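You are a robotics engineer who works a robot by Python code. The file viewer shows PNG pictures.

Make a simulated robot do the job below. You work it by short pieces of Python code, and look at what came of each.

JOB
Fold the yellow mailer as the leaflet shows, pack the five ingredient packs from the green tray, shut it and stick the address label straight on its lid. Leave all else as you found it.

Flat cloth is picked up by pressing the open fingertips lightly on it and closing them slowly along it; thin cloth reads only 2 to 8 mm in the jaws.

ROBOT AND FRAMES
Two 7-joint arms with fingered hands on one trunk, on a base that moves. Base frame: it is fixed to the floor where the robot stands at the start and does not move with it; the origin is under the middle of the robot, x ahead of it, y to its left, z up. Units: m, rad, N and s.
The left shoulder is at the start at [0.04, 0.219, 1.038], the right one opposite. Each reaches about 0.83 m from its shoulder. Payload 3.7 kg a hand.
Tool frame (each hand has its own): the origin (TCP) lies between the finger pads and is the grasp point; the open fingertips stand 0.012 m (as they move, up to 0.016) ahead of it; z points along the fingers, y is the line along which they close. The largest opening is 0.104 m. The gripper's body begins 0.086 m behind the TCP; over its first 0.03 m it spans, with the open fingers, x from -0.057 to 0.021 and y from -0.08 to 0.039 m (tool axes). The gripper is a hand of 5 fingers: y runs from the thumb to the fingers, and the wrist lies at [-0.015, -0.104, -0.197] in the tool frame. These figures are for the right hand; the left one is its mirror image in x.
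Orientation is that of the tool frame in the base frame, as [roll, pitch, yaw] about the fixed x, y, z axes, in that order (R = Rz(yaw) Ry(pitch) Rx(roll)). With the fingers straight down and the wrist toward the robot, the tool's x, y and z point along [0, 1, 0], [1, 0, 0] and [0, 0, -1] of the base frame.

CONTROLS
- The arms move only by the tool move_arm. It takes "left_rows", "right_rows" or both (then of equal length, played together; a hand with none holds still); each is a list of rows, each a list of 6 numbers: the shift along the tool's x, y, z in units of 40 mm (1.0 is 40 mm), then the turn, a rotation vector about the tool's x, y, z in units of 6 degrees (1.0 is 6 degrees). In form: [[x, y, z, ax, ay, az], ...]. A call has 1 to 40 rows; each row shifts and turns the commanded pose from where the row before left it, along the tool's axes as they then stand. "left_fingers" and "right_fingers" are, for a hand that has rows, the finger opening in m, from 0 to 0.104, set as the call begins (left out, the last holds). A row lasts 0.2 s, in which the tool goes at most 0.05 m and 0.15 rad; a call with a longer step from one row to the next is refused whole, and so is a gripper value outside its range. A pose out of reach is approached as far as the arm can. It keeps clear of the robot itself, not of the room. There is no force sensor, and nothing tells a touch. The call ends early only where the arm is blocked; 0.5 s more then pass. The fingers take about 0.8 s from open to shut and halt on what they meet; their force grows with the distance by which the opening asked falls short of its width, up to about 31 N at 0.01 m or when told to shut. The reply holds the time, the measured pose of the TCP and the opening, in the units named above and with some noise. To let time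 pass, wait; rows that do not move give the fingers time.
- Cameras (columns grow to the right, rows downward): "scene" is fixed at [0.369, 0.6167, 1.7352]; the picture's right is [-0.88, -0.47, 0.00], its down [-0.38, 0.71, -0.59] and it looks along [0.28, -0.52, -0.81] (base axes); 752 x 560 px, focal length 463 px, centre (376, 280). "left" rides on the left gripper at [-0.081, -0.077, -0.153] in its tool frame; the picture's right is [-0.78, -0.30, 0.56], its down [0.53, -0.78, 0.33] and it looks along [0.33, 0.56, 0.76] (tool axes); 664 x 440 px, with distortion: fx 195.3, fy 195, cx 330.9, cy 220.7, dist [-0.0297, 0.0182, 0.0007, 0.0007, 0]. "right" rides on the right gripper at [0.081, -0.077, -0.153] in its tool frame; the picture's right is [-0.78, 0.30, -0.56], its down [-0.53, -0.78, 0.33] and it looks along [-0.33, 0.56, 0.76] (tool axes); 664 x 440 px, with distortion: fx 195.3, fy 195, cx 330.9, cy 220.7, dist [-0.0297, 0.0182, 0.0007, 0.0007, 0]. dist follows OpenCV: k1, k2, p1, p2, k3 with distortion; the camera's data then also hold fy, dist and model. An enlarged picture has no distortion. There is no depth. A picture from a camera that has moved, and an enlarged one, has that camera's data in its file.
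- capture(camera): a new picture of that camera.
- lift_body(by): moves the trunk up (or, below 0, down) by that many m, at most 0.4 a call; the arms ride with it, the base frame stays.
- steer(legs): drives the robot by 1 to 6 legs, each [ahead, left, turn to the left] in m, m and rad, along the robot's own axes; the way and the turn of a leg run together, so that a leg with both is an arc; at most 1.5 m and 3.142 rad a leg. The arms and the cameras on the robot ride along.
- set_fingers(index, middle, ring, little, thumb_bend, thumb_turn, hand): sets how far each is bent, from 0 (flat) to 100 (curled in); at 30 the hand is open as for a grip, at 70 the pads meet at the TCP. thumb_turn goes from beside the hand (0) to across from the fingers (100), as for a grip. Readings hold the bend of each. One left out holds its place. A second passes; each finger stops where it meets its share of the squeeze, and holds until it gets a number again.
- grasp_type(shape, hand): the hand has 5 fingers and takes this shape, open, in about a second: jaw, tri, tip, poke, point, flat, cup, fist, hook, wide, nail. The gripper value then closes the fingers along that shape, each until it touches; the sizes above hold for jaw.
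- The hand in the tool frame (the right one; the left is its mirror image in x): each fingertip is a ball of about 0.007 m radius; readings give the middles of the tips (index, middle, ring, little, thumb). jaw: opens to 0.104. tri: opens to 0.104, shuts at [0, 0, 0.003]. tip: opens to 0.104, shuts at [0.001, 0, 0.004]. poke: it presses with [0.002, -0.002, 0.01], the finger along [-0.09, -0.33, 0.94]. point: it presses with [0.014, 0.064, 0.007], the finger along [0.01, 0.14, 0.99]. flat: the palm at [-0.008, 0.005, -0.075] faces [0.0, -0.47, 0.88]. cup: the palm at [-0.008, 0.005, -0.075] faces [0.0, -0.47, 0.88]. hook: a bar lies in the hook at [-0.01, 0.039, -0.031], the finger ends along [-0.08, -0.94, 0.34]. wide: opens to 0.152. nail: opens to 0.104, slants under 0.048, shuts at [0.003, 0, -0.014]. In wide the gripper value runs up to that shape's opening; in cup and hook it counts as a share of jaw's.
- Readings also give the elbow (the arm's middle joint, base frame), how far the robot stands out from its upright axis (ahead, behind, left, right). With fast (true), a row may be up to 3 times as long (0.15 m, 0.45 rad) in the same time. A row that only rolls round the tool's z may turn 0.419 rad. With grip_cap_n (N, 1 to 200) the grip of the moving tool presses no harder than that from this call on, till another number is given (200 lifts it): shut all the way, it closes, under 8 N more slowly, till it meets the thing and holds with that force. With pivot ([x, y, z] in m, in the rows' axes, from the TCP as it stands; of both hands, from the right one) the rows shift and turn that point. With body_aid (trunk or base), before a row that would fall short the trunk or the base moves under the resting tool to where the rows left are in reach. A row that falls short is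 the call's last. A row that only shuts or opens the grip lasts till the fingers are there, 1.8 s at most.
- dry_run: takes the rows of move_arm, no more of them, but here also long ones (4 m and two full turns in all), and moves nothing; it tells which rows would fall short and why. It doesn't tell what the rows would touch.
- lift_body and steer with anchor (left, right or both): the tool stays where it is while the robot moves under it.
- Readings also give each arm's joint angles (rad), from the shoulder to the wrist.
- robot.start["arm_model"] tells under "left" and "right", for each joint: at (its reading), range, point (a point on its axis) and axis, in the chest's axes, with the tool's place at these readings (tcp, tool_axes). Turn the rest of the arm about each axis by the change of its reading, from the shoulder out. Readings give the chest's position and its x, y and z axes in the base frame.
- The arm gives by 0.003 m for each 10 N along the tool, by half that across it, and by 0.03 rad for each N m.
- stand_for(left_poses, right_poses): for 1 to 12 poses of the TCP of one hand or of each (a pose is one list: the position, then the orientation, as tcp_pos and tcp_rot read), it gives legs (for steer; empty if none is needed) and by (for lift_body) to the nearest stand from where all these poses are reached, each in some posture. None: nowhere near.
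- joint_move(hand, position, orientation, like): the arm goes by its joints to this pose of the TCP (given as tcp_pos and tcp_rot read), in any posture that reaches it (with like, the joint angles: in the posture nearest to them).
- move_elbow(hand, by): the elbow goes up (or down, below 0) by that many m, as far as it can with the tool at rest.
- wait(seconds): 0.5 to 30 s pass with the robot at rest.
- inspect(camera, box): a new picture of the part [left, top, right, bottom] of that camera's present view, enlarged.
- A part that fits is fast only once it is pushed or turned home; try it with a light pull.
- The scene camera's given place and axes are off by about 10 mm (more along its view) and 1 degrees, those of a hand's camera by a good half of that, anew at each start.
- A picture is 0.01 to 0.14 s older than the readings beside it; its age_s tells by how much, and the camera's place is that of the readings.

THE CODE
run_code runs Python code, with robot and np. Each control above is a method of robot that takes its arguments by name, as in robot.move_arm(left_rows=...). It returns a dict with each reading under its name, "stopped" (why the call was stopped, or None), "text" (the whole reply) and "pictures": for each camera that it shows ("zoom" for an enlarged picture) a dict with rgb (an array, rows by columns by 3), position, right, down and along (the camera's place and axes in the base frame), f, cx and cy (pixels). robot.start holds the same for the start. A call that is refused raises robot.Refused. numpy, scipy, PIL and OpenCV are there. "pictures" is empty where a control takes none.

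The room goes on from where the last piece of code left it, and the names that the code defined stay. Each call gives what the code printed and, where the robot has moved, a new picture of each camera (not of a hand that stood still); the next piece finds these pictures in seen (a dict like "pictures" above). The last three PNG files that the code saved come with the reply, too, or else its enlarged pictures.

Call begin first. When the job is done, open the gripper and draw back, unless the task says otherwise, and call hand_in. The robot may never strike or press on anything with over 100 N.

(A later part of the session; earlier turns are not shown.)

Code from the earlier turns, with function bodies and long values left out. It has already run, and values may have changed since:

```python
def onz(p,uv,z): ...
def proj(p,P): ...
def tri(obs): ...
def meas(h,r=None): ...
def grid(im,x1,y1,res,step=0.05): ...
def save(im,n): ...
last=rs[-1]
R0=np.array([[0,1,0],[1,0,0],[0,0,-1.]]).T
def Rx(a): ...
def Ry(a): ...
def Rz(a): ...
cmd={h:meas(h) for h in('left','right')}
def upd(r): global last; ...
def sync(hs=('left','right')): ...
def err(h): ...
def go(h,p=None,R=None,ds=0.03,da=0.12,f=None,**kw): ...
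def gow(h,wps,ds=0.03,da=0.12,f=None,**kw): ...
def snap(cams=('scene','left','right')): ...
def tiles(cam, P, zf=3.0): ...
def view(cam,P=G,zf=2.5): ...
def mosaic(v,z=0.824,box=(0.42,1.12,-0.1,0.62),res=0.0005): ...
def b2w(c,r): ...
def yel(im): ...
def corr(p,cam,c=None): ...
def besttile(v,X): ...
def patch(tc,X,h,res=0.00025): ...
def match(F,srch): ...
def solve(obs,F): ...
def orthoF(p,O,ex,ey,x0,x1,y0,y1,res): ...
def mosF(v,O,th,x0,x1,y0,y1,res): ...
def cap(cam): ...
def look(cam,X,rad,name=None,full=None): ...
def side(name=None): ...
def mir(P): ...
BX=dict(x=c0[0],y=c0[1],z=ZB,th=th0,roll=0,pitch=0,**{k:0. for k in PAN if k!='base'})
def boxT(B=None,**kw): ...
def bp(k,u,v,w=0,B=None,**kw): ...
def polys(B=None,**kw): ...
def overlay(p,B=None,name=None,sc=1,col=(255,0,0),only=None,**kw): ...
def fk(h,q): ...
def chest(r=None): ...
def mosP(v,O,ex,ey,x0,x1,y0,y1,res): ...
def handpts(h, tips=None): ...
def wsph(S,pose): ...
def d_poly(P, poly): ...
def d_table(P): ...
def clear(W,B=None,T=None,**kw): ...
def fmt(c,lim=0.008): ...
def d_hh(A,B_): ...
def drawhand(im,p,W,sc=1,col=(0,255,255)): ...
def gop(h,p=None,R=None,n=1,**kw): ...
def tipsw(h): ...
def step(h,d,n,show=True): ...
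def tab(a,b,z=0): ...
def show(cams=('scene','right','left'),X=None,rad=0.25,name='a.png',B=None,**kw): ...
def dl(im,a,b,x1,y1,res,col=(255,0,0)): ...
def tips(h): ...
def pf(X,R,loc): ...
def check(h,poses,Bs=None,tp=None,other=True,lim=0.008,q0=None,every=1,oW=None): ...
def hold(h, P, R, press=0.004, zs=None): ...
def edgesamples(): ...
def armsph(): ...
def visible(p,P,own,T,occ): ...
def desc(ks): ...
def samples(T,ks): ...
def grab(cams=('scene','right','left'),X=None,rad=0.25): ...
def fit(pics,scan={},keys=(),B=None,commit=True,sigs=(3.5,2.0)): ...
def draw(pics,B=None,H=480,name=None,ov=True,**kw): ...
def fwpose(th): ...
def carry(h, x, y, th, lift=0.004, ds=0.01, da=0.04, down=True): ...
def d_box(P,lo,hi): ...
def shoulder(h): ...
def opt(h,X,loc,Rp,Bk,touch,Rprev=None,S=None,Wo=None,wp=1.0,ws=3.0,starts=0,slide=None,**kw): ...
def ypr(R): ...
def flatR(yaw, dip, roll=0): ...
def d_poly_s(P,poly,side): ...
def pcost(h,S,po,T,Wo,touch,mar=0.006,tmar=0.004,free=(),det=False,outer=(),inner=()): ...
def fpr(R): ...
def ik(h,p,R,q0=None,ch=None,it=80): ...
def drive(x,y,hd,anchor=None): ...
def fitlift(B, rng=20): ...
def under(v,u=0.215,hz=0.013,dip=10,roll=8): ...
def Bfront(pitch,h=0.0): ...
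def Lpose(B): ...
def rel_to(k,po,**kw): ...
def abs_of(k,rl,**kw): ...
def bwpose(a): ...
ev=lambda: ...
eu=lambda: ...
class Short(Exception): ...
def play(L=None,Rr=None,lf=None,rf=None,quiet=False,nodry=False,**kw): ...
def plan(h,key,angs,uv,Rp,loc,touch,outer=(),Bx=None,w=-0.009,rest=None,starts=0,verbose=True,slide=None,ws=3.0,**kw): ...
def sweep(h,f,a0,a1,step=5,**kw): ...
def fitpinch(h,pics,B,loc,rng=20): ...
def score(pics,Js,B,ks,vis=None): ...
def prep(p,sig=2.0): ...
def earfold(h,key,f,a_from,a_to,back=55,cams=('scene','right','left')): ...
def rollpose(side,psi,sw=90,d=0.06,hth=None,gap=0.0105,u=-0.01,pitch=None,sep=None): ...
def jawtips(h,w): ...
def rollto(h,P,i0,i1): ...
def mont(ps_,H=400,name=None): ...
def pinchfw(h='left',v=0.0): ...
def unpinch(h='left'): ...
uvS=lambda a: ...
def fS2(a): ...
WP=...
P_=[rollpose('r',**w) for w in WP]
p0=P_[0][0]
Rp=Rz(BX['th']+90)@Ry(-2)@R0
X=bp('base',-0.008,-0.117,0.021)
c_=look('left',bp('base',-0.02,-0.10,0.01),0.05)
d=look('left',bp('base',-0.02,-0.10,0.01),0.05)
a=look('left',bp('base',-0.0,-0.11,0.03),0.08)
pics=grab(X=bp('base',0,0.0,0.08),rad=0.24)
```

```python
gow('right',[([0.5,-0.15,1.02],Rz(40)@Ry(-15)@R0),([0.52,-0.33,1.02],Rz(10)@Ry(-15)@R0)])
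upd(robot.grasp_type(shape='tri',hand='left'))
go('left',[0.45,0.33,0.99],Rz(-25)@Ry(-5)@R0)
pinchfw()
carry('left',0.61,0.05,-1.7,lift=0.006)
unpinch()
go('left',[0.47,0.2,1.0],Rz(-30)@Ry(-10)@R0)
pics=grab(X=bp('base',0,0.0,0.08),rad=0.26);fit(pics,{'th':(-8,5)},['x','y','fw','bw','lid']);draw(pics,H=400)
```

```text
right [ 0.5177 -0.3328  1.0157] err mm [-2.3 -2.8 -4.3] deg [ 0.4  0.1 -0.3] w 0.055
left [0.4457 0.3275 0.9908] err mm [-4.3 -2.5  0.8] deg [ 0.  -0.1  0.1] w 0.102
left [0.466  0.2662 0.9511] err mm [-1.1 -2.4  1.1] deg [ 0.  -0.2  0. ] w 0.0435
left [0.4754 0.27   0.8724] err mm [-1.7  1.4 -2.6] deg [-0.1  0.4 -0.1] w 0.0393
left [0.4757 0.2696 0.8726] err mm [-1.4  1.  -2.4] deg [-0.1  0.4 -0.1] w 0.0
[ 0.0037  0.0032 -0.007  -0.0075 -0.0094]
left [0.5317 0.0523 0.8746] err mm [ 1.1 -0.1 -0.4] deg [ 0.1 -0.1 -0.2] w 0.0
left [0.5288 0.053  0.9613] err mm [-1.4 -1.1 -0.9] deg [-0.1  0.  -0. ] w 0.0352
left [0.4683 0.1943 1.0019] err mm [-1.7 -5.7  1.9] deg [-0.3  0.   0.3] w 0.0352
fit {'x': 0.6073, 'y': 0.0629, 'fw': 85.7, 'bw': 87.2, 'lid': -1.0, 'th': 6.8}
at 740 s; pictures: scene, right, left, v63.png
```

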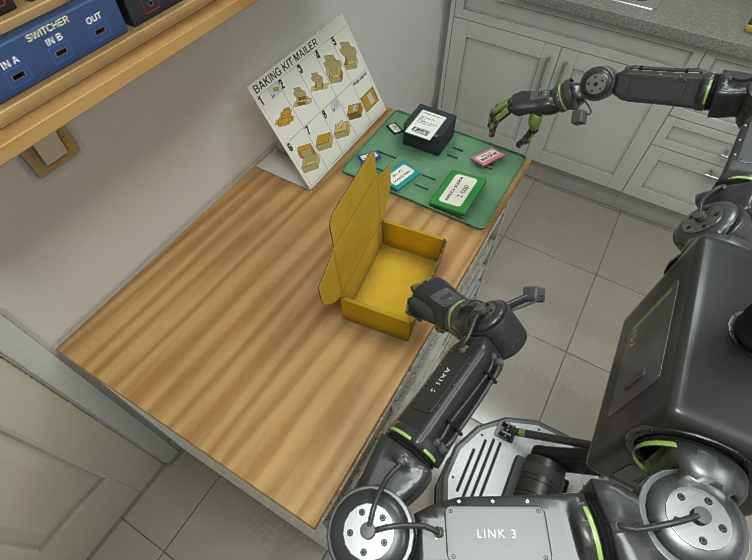

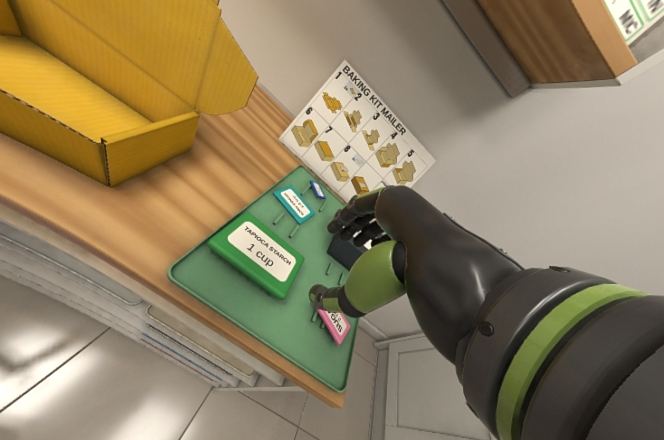

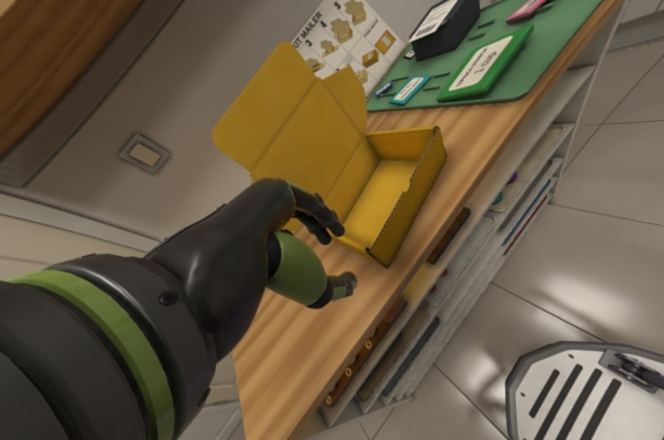

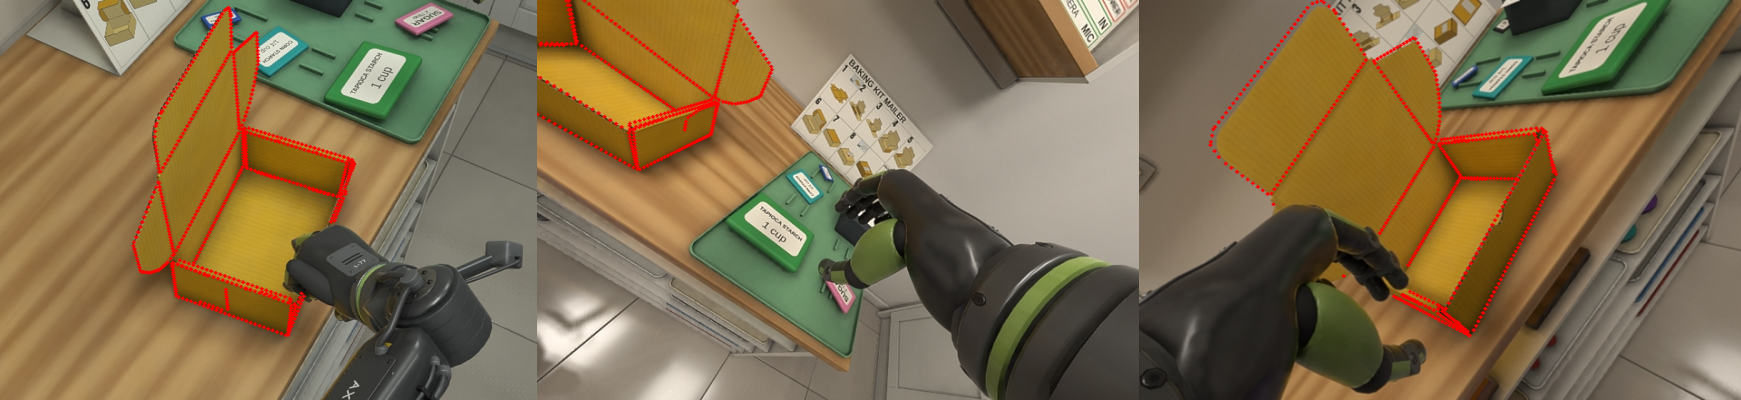

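```python
go('left',[0.42,0.62,1.03],Rz(-45)@Ry(-15)@R0)
drive(0.17,-0.12,-1.7,'right');sync()
go('right',f=0.1)
GT=np.array([[x,y,0.835] for x in np.arange(0.52,0.95,0.05) for y in np.arange(-0.54,-0.2,0.05)])
go('right',[0.72,-0.5,1.0],Rz(-15)@Ry(-5)@R0)
T1=view('right',GT,3.0)
TS=view('scene',GT,5.0)
def gridF(im,x1,y1,res,step=0.05): return grid(im,x1,y1,res,step)
O=np.array([0,0,0.835]);ex,ey=np.eye(3)[0],np.eye(3)[1]
save(np.hstack([gridF(mosP(v,O,ex,ey,0.48,0.96,-0.57,-0.19,0.0005),0.96,-0.19,0.0005) for v in(T1,TS)]),'t1.png')
```

```text
left [0.4168 0.6206 1.0302] err mm [-3.2  0.6  0.2] deg [-0.1  0.3  0.3] w 0.0352
robot [0.0971, 0.1139, 0.001]
right (array([-0.0036,  0.0005, -0.0025]), array([ 0.2605,  0.1737, -0.2477]))
right [ 0.5165 -0.3306  1.0162] err mm [ 0.1 -1.1 -1.3] deg [0. 0. 0.] w 0.097
right [ 0.7216 -0.5027  0.9984] err mm [ 1.6 -2.7 -1.6] deg [0.3 0.3 0. ] w 0.097
at 751 s; pictures: scene, right, left, t1.png
```

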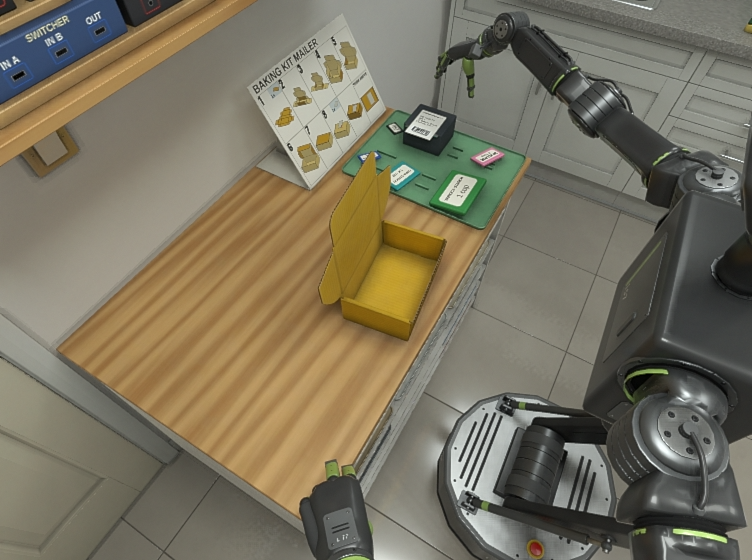

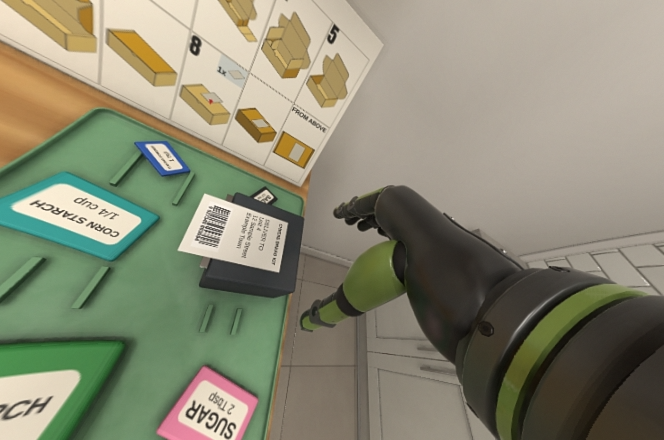

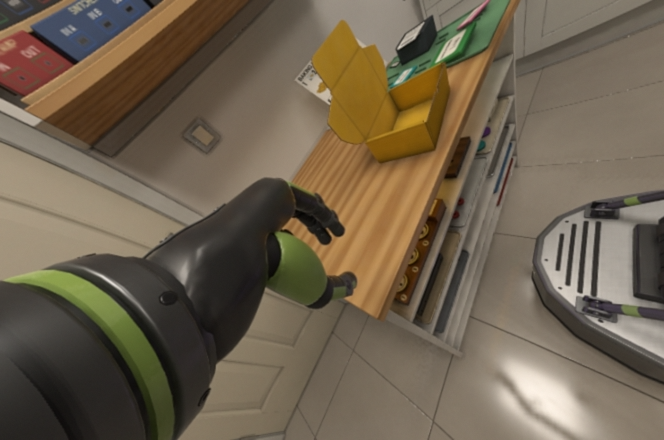

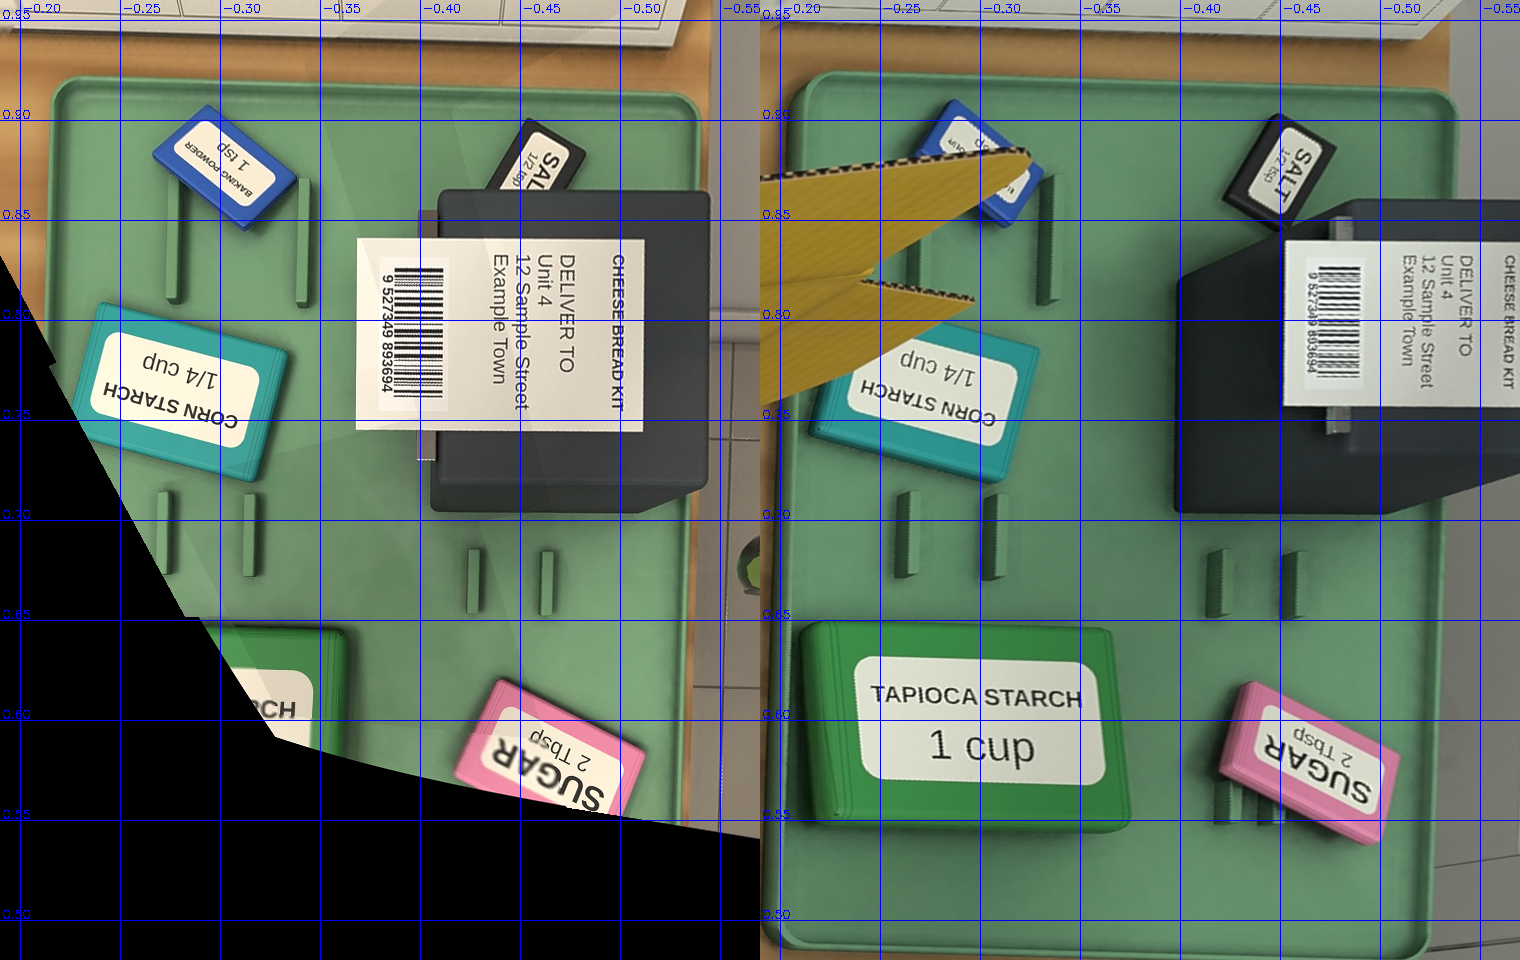

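```python
go('right',[0.6,-0.26,1.03],Rz(0)@Ry(-10)@R0)
drive(0.18,-0.15,-1.7);sync()
go('right',[0.62,-0.50,1.0],Rz(0)@Ry(10)@Rx(5)@R0)
T2=view('right',GT,3.0)
go('right',[0.86,-0.46,1.0],Rz(0)@Ry(0)@Rx(0)@R0)
T3=view('right',GT,3.0)
save(np.hstack([gridF(mosP(v,O,ex,ey,0.48,0.96,-0.57,-0.19,0.0005),0.96,-0.19,0.0005) for v in(T2,T3)]),'t2.png')
```

```text
right [ 0.6015 -0.2615  1.0287] err mm [ 1.5 -1.5 -1.3] deg [-0.3 -0.1 -0.3] w 0.097
robot [0.1811, -0.148, -0.023]
right [ 0.6193 -0.4998  1.0032] err mm [-0.7  0.2  3.2] deg [-0.1  0.1  0.1] w 0.097
right [ 0.8608 -0.4603  1.0006] err mm [ 0.8 -0.3  0.6] deg [-0.4 -0.   0.1] w 0.097
at 761 s; pictures: scene, right, left, t2.png
```

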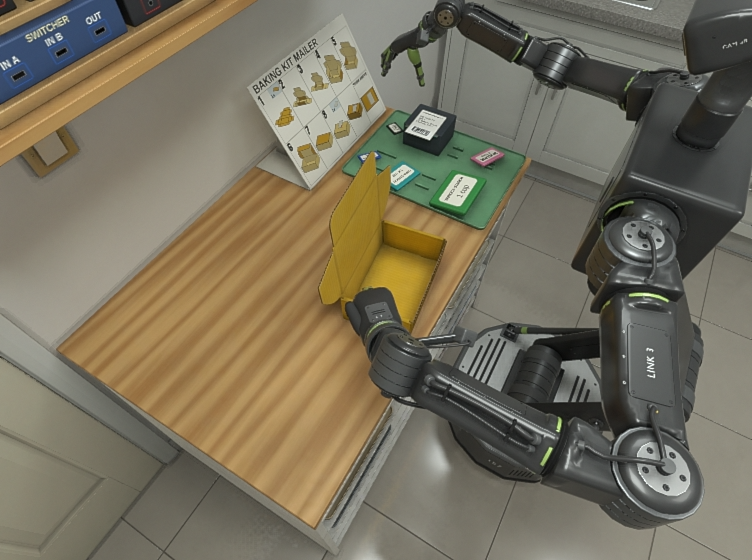

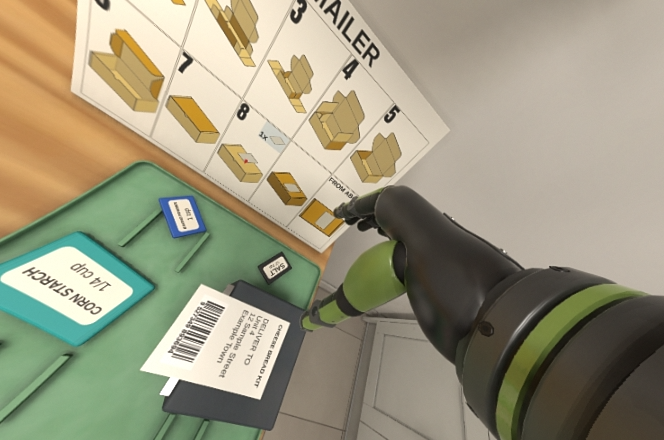

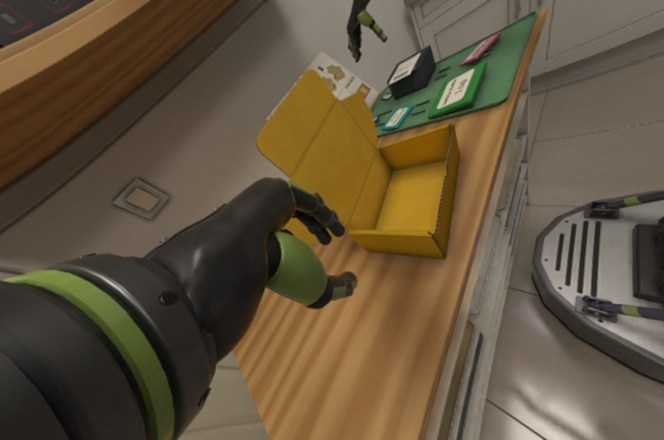

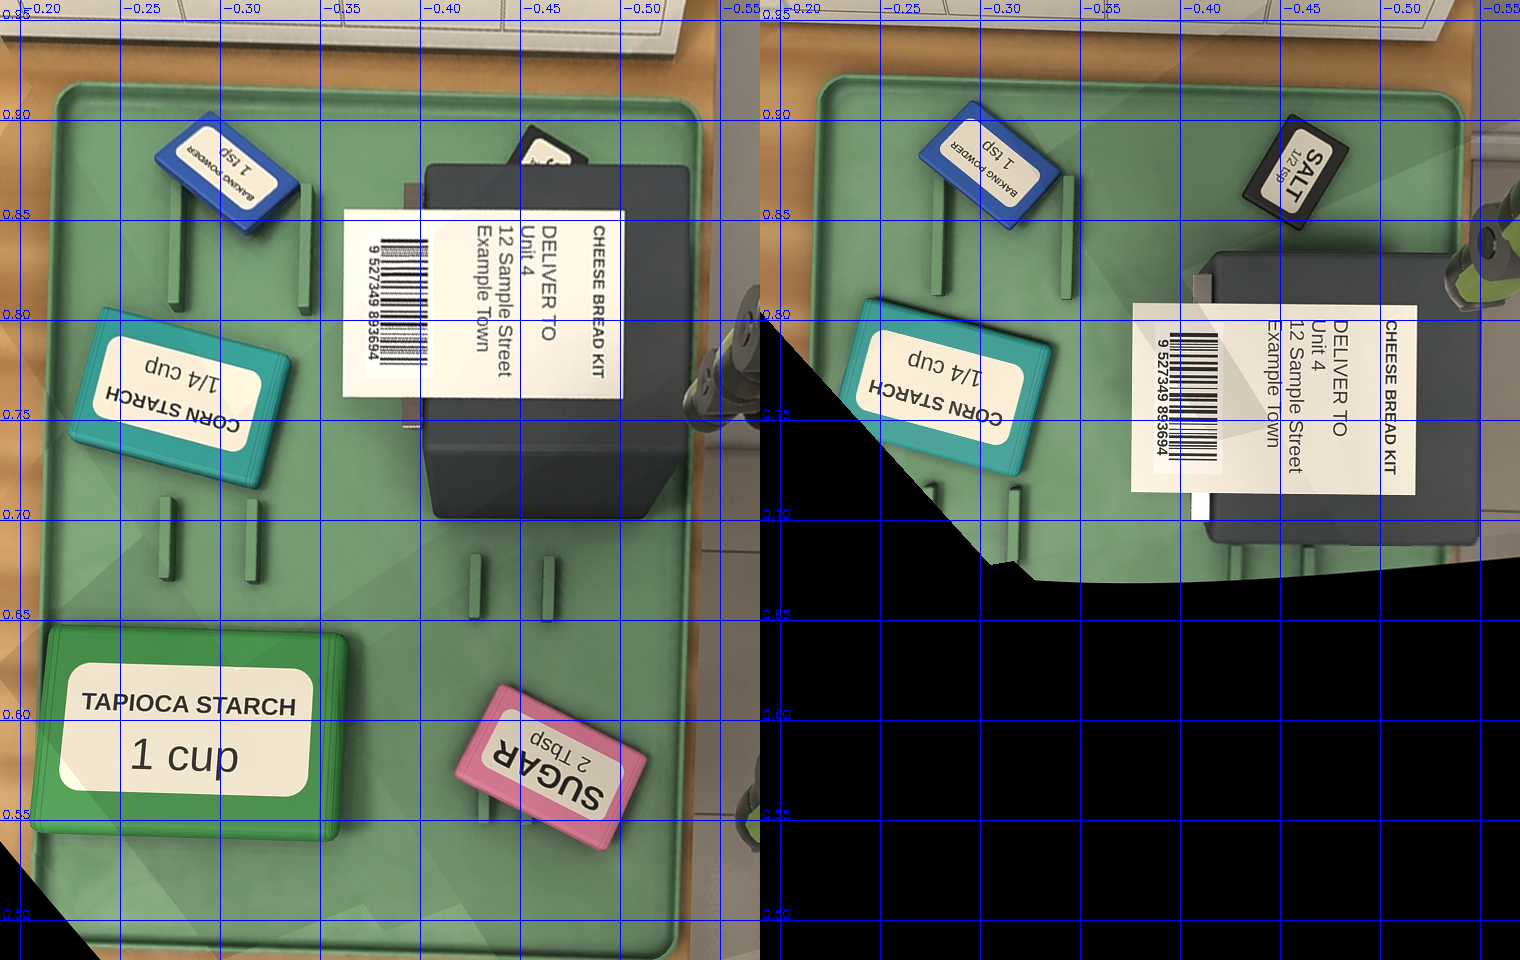

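```python
def otri(obs,z=0.835,x1=0.96,y1=-0.19,res=0.0005):
    A=np.zeros((3,3));b=np.zeros(3);L=[]
    for v,(c,r) in obs:
        if c>=760: c-=760
        o=corr(v['full'],v['cam'])['position'];d=np.array([x1-r*res,y1-c*res,z])-o;d/=np.linalg.norm(d);M=np.eye(3)-np.outer(d,d);A+=M;b+=M@o;L.append((o,M))
    X=np.linalg.solve(A,b);return X,round(max(np.linalg.norm(M@(X-o)) for o,M in L)*1000,1)
V=[T1,T2,T3,TS]
PK={'bp':[[(208,105),(211,112),(973,100),(955,99)],[(153,153),(155,157),(919,157),None],[(245,228),(246,231),(1011,229),(1008,224)],[(297,180),(300,184),(1060,172),(1043,175)]],
'salt':[[(529,118),(531,125),(1292,114),(1279,114)],[None,None,(1243,194),(1225,197)],[None,None,(1299,229),(1282,230)],[(586,152),None,(1349,148),(1337,147)]],
'corn':[[(99,303),(103,307),(864,299),None],[None,(69,435),None,(810,430)],[(253,481),(258,485),(1017,476),(1003,481)],[(288,351),(291,354),(1051,347),(1040,349)]],
'sugar':[[(499,679),(501,684),None,(1252,681)],[(455,774),(455,773),None,(1220,765)],[None,(606,850),None,(1378,843)],[(645,753),(647,758),None,(1399,754)]],
'tap':[[None,(49,626),None,(815,622)],[None,(30,830),None,(835,818)],[None,(337,840),None,(1131,820)],[(345,629),(345,633),None,(1110,630)]],
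'label':[[(357,239),(344,209),(1133,304),(1285,241)],[(356,429),(343,397),(1131,492),(1283,405)],[(643,431),(623,399),(1415,495),None],[(644,240),(625,211),(1417,306),None]],
'printer':[[(708,486),(689,450),(1478,545),None],[(438,191),(425,164),(1212,253),None],[(419,211),(404,184),(1193,274),None],[(418,459),(403,427),(1192,519),(1327,433)]],
'rib':[[(244,495),(246,500),(1010,487),None],[(297,304),(300,307),(1062,298),None]]}
C3={}
for k,cs in PK.items():
    r=[otri([(v,c) for v,c in zip(V,cc) if c]) for cc in cs];C3[k]=np.array([x[0] for x in r]);print(k,[x[1] for x in r]);print(C3[k],[round(np.linalg.norm(C3[k][i]-C3[k][i-1]),4) for i in range(len(cs))])
ps=corr(TS['full'],'scene')
mont([look('scene',C3['tap'].mean(0),0.08),look('left',C3['tap'].mean(0),0.09)],440)
mont([look('scene',C3['sugar'].mean(0),0.06),look('right',C3['bp'].mean(0),0.045)],440)
```

```text
bp [np.float64(1.7), np.float64(1.5), np.float64(2.0), np.float64(1.2)]
[[ 0.9128 -0.2931  0.8282]
 [ 0.8811 -0.2685  0.8365]
 [ 0.8461 -0.3135  0.8348]
 [ 0.8756 -0.3382  0.8277]] [np.float64(0.0585), np.float64(0.041), np.float64(0.0571), np.float64(0.0391)]
salt [np.float64(1.4), np.float64(0.6), np.float64(1.3), np.float64(1.3)]
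[[ 0.9057 -0.4565  0.8283]
 [ 0.8659 -0.4329  0.8261]
 [ 0.8484 -0.4613  0.8266]
 [ 0.8887 -0.4855  0.8292]] [np.float64(0.0336), np.float64(0.0464), np.float64(0.0334), np.float64(0.0471)]
corn [np.float64(1.4), np.float64(0.9), np.float64(1.5), np.float64(1.0)]
[[ 0.811  -0.2381  0.829 ]
 [ 0.7468 -0.2205  0.8286]
 [ 0.7208 -0.3166  0.8296]
 [ 0.7865 -0.3341  0.8307]] [np.float64(0.0991), np.float64(0.0666), np.float64(0.0996), np.float64(0.0681)]
sugar [np.float64(1.2), np.float64(2.1), np.float64(0.8), np.float64(1.5)]
[[ 0.6197 -0.4403  0.8311]
 [ 0.5747 -0.4171  0.8382]
 [ 0.5364 -0.4916  0.8413]
 [ 0.5825 -0.5139  0.8316]] [np.float64(0.0825), np.float64(0.0512), np.float64(0.0838), np.float64(0.0522)]
tap [np.float64(0.9), np.float64(0.9), np.float64(2.9), np.float64(1.2)]
[[ 0.6474 -0.2155  0.837 ]
 [ 0.5469 -0.2141  0.8493]
 [ 0.5441 -0.3607  0.8491]
 [ 0.6444 -0.3628  0.8365]] [np.float64(0.1473), np.float64(0.1013), np.float64(0.1466), np.float64(0.1011)]
label [np.float64(1.4), np.float64(1.5), np.float64(0.9), np.float64(1.0)]
[[ 0.803  -0.3747  0.8995]
 [ 0.7273 -0.3742  0.8991]
 [ 0.7263 -0.4884  0.8982]
 [ 0.802  -0.4887  0.8993]] [np.float64(0.1139), np.float64(0.0756), np.float64(0.1142), np.float64(0.0757)]
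printer [np.float64(0.4), np.float64(1.1), np.float64(1.2), np.float64(1.3)]
[[ 0.7055 -0.5153  0.8963]
 [ 0.8236 -0.4071  0.8963]
 [ 0.8149 -0.3991  0.8971]
 [ 0.716  -0.3987  0.8963]] [np.float64(0.1171), np.float64(0.1602), np.float64(0.0118), np.float64(0.0989)]
rib [np.float64(2.4), np.float64(1.7)]
[[ 0.7141 -0.3109  0.8257]
 [ 0.8113 -0.3386  0.8282]] [np.float64(0.1011), np.float64(0.1011)]
at 761 s; pictures: v64.png, v65.png
```

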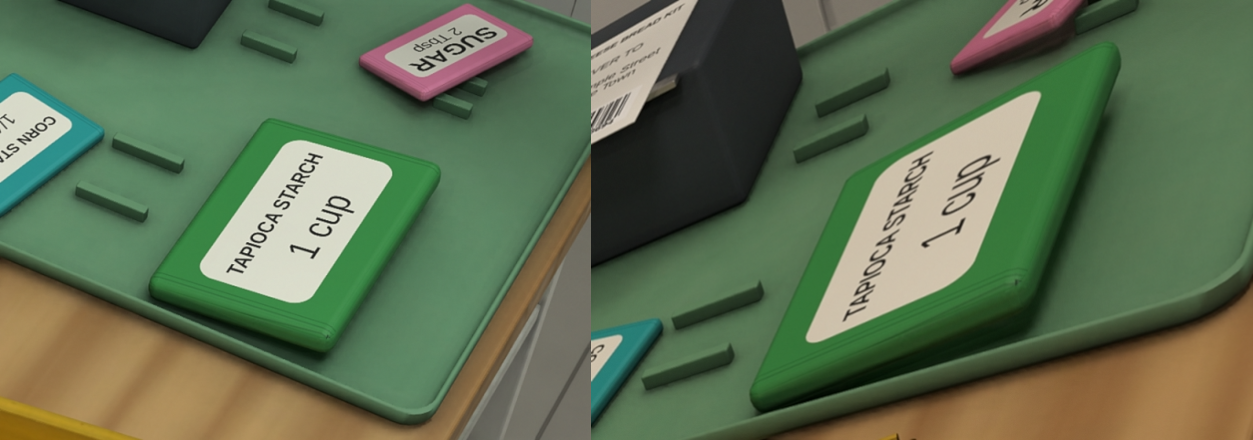

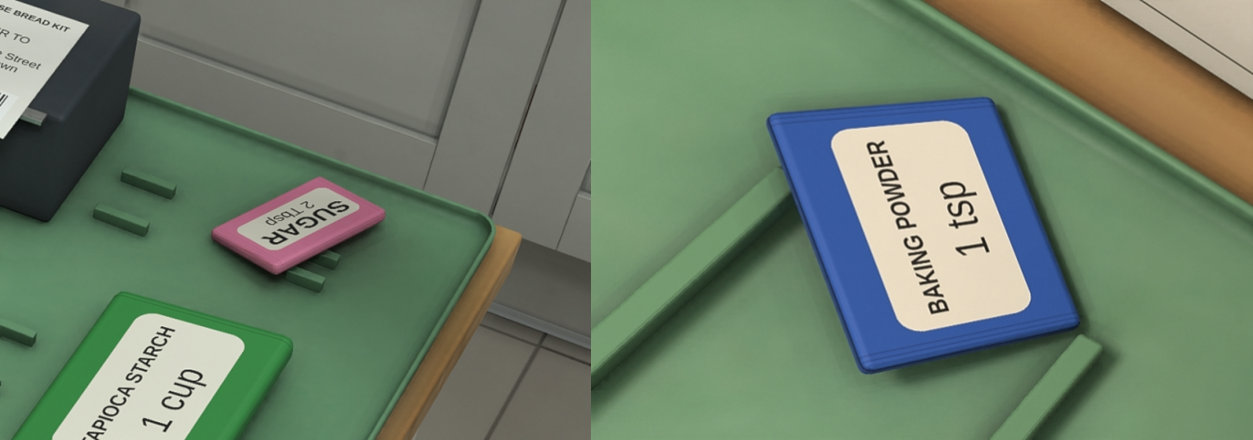

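```python
go('right',[0.60,-0.29,0.97],Rz(-1)@Ry(7)@R0)
upd(robot.grasp_type(shape='wide',hand='right'));print(tips('right'))
go('right',f=0.125);print(tips('right'))
ct=C3['tap'].mean(0);Rg=Rz(-1.0)@Ry(7)@R0
t=tips('right');zt_=t[:3,2].mean()
Pt=np.array([ct[0],ct[1]+0.005,0.8375])-Rg@[0,0,zt_]
print((t@Rg.T+Pt))
gop('right',Pt+[0,0,0.03],Rg)
mont([look('scene',ct,0.11),look('right',ct,0.1)],440)
```

```text
right [ 0.6002 -0.2889  0.97  ] err mm [0.2 1.1 0. ] deg [0.  0.1 0.2] w 0.097
[[ 0.0061  0.08   -0.0123]
 [-0.0108  0.0823 -0.0128]
 [-0.0277  0.0787 -0.013 ]
 [-0.0446  0.0738 -0.0329]
 [ 0.0001 -0.081  -0.0136]]
right [ 0.6005 -0.2889  0.9701] err mm [0.5 1.1 0.1] deg [0.1 0.2 0.2] w 0.1269
[[ 0.0063  0.0676 -0.0032]
 [-0.0108  0.0697 -0.0033]
 [-0.0274  0.0705 -0.0067]
 [-0.0421  0.067  -0.0272]
 [-0.0011 -0.0688 -0.0035]]
[[ 0.6628 -0.2782  0.8281]
 [ 0.6646 -0.2953  0.8279]
 [ 0.6655 -0.3119  0.8312]
 [ 0.6643 -0.3266  0.852 ]
 [ 0.5273 -0.2832  0.845 ]]
right [ 0.5944 -0.2843  0.8619] err mm [-0.8 -1.  -1.2] deg [0.1 0.2 0.2] w 0.1259
at 768 s; pictures: scene, right, v66.png
```

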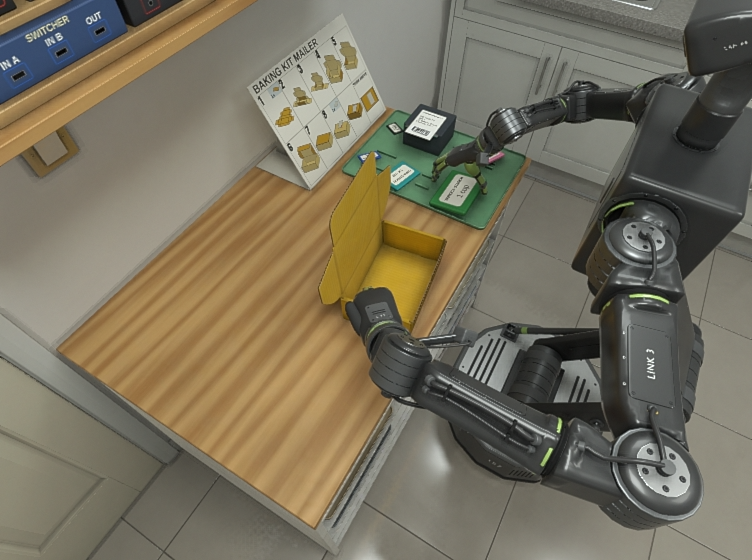

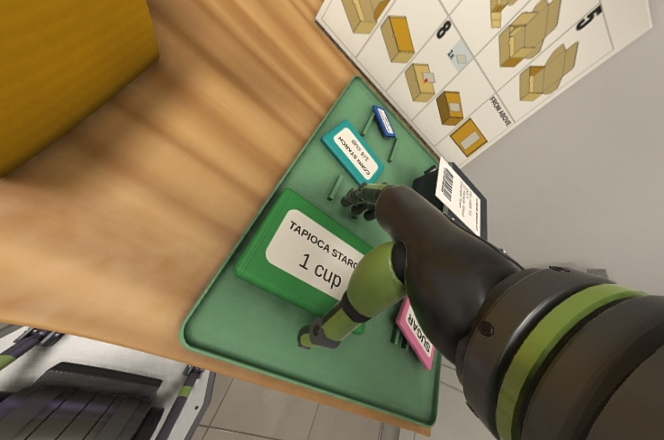

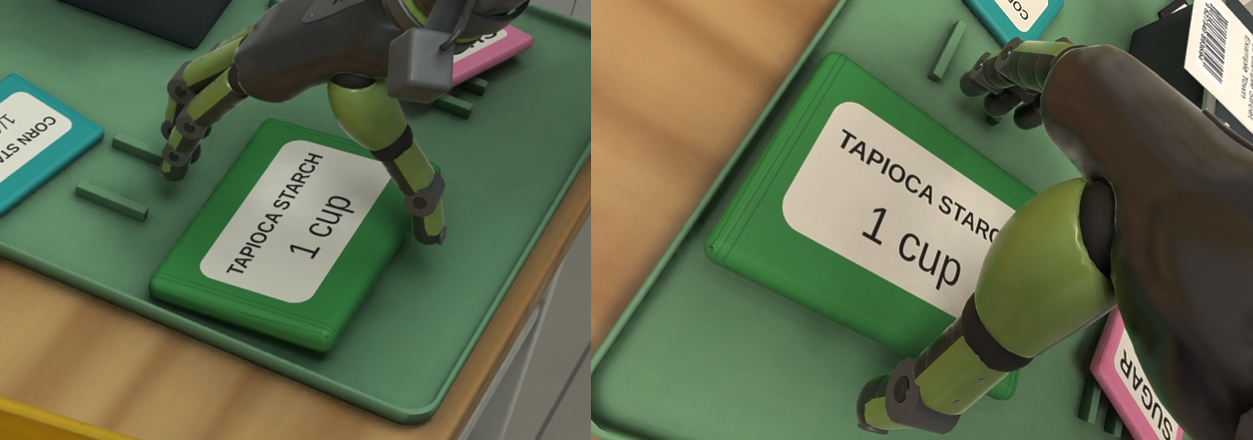

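```python
print(meas('right')); print(Pt, ct)
print(tipsw('right'))
import inspect as _i
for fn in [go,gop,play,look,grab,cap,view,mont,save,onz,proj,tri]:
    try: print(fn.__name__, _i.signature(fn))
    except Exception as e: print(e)
print(last.keys())
ps=[cap('scene'),cap('right')]
save(mont(ps,560),'a.png')
```

```text
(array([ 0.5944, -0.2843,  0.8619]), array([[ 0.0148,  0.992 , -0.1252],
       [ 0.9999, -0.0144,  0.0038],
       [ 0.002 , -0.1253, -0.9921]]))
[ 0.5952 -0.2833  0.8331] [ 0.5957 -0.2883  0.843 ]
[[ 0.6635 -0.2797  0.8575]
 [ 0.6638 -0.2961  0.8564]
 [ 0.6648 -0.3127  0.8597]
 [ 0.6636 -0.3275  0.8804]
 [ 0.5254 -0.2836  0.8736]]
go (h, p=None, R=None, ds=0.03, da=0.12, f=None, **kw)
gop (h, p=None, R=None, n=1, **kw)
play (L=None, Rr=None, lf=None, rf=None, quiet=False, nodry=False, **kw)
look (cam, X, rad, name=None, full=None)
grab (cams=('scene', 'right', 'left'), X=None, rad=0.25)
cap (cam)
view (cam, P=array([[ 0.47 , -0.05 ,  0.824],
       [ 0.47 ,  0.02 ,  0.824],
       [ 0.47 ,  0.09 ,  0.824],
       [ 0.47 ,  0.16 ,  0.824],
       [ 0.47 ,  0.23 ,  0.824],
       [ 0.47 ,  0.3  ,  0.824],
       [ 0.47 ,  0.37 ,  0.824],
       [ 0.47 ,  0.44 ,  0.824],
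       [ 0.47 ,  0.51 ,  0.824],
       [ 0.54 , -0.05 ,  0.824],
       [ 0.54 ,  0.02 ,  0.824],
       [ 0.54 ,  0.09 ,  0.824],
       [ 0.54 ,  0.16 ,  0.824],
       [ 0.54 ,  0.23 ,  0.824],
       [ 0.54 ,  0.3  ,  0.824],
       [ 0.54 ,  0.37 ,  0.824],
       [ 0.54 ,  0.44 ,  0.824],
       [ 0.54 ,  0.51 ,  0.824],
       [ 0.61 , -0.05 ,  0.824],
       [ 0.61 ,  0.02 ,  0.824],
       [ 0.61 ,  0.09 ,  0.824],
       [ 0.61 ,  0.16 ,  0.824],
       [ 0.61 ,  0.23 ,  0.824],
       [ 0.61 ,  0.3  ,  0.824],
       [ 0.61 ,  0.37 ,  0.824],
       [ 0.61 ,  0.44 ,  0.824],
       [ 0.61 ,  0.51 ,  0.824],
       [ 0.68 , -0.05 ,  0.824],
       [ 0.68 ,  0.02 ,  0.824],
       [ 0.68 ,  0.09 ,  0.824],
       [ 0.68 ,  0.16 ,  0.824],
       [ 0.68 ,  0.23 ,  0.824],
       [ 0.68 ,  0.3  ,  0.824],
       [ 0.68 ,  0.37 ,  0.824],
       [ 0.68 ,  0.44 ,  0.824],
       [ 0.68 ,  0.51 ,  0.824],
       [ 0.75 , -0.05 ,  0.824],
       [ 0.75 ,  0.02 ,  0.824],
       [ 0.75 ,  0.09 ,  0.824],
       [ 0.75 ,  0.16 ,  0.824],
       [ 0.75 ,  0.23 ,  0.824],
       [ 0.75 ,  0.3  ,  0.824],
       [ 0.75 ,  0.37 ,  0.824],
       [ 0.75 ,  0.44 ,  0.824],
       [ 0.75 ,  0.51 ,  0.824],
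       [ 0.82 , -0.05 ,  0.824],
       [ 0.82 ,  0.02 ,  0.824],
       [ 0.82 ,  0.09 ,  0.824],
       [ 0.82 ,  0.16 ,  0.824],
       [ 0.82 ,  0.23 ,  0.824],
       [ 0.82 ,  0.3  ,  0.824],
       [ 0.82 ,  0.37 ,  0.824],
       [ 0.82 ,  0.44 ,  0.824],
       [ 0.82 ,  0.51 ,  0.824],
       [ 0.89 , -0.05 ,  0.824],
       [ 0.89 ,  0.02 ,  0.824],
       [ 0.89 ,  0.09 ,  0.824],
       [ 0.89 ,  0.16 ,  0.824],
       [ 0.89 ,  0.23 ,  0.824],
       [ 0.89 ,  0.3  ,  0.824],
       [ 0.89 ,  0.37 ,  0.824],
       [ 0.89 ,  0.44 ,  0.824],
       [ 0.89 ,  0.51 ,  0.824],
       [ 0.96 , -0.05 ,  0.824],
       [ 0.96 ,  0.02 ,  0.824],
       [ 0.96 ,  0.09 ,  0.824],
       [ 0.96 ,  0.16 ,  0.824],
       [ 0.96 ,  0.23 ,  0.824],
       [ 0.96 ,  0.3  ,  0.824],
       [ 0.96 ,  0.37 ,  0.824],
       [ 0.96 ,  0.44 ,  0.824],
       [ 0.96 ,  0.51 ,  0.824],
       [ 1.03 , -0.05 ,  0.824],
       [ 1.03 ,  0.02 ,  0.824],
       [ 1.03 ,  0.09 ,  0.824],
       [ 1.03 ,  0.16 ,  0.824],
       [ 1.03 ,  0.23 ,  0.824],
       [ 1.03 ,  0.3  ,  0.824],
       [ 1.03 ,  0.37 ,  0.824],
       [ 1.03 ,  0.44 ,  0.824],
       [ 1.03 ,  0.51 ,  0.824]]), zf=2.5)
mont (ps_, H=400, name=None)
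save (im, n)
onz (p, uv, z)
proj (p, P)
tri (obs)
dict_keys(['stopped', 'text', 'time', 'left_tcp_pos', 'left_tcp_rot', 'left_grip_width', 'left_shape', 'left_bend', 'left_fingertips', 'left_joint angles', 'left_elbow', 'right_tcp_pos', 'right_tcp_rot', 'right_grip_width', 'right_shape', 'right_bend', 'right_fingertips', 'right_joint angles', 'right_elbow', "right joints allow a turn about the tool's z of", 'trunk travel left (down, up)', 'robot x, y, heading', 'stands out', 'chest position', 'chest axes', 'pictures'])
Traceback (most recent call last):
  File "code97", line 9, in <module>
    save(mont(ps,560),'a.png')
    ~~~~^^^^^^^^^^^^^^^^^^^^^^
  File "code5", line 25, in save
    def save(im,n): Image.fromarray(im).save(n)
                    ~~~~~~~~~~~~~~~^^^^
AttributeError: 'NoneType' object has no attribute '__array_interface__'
at 768 s; pictures: v67.png
```

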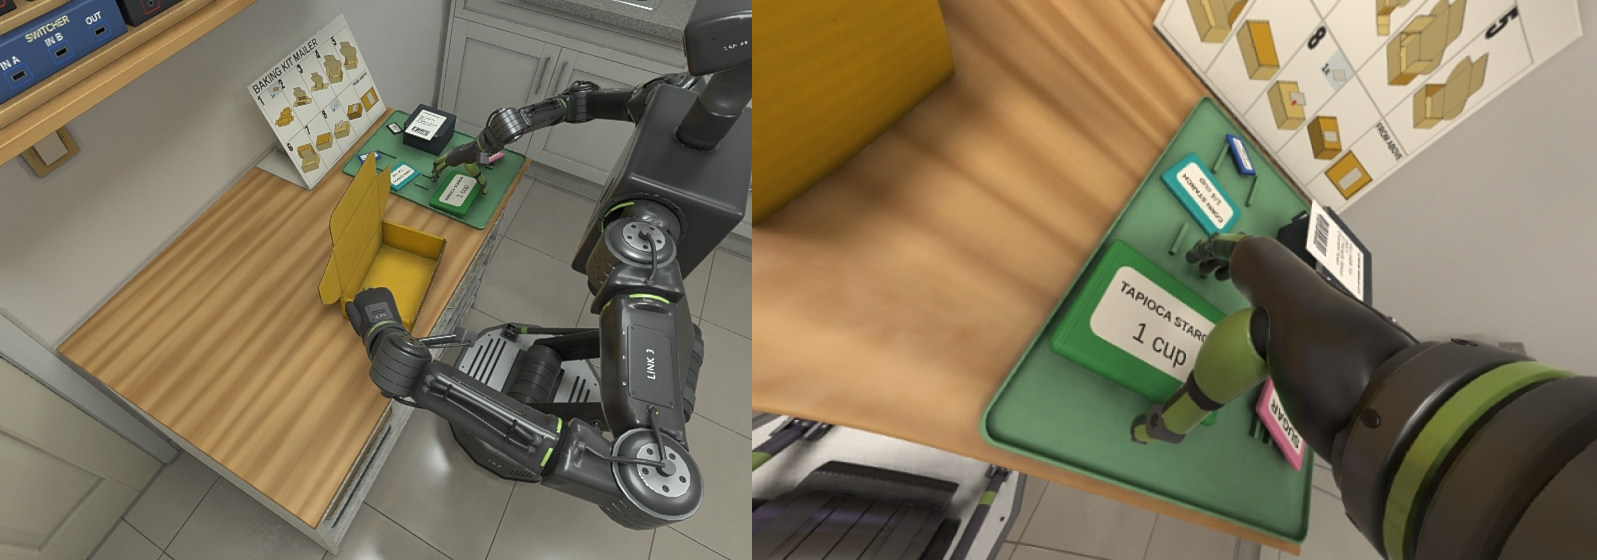

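```python
gop('right',Pt+np.array([0,0,0.0075]),Rg)
print(meas('right')[0]); print(tipsw('right'))
ps=[look('scene',ct,0.13),look('right',ct,0.13)]
mont(ps,600)
```

```text
right [ 0.5937 -0.2834  0.8402] err mm [-1.5 -0.1 -0.4] deg [-0.3 -0.5 -0.4] w 0.1259
[ 0.5937 -0.2834  0.8402]
[[ 0.6629 -0.2795  0.8367]
 [ 0.6631 -0.2959  0.8357]
 [ 0.6638 -0.3125  0.8391]
 [ 0.6623 -0.327   0.8599]
 [ 0.5246 -0.282   0.851 ]]
at 769 s; pictures: scene, right, v68.png
```

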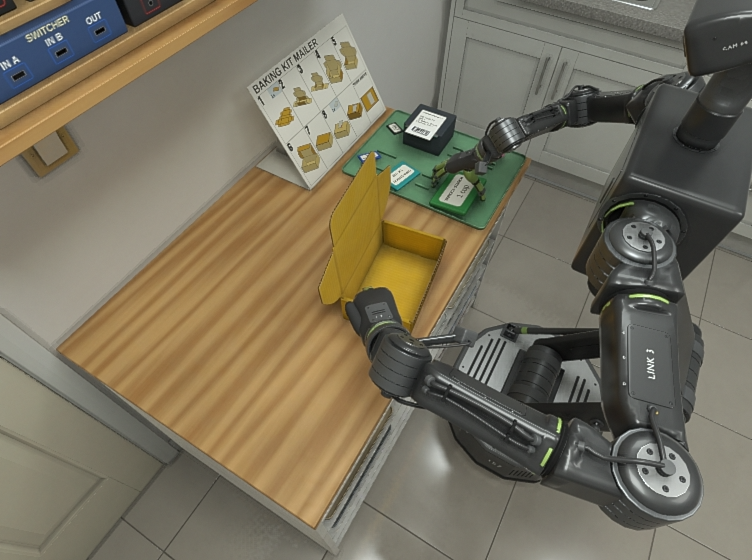

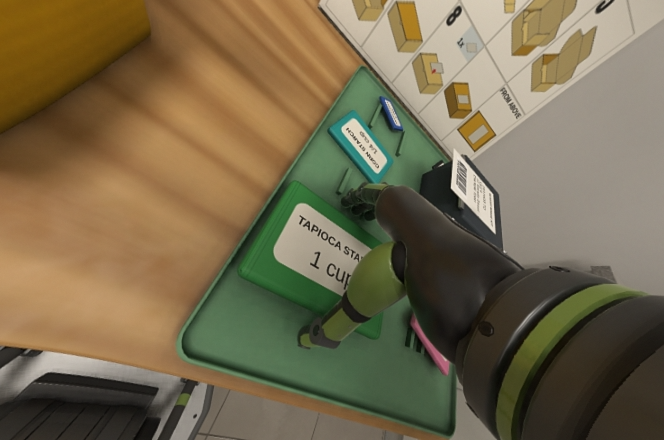

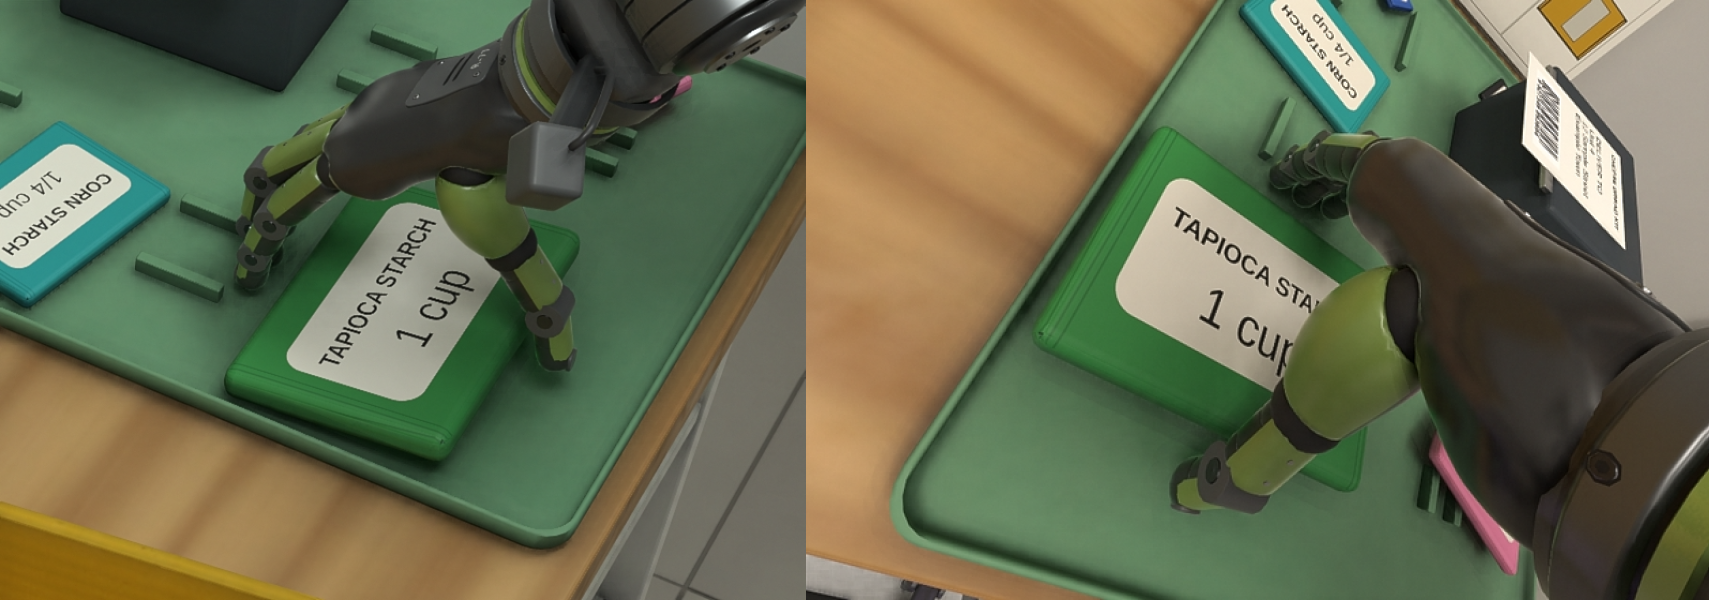

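```python
Rg=Rz(-1)@Ry(5)@R0
go('right',Pt+np.array([0.001,0,0.0045]),Rg)
go('right',f=0.113)
print(meas('right')[0]); print(tipsw('right'))
```

```text
right [ 0.5952 -0.284   0.8381] err mm [-1.  -0.7  0.5] deg [ 0.1  0.  -0.4] w 0.1259
right [ 0.5954 -0.2839  0.8382] err mm [-0.8 -0.6  0.6] deg [ 0.1  0.  -0.4] w 0.1159
[ 0.5954 -0.2839  0.8382]
[[ 0.6578 -0.2789  0.8332]
 [ 0.657  -0.2964  0.8319]
 [ 0.6579 -0.3136  0.8352]
 [ 0.6552 -0.3286  0.8538]
 [ 0.5398 -0.2829  0.8407]]
at 771 s; pictures: scene, right
```

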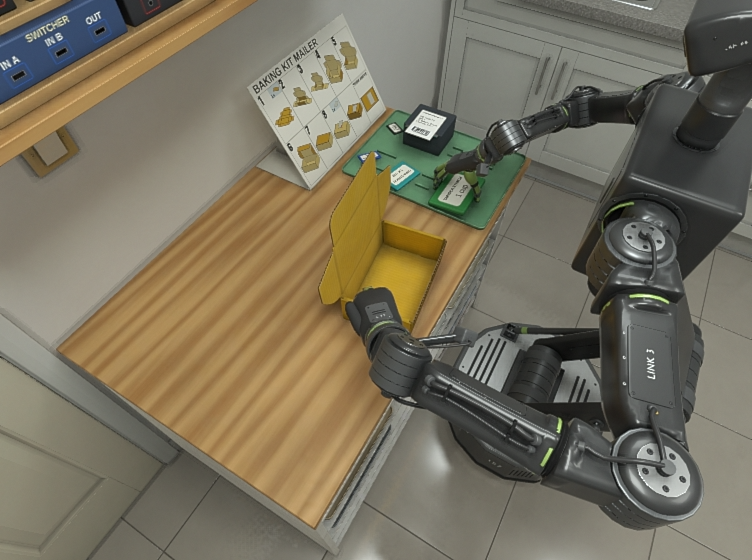

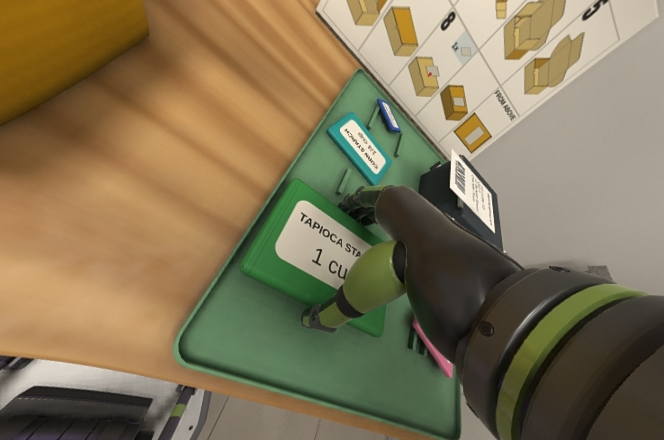

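```python
go('right',f=0.07,grip_cap_n=14)
print(meas('right')[0]); print(tipsw('right')); print(last['right_bend'])
ps=[look('scene',ct,0.13),look('right',ct,0.13)]
mont(ps,600)
```

```text
right [ 0.5941 -0.2833  0.8402] err mm [-2.1 -0.   2.6] deg [ 0.1 -0.2 -0.5] w 0.1003
[ 0.5941 -0.2833  0.8402]
[[ 0.6542 -0.2782  0.8327]
 [ 0.6534 -0.2959  0.8322]
 [ 0.6532 -0.3129  0.8345]
 [ 0.6465 -0.3277  0.8531]
 [ 0.5385 -0.2822  0.8424]]
[30.0, 30.0, 30.0, 35.0, 35.0, 97.0]
at 772 s; pictures: scene, right, v69.png
```

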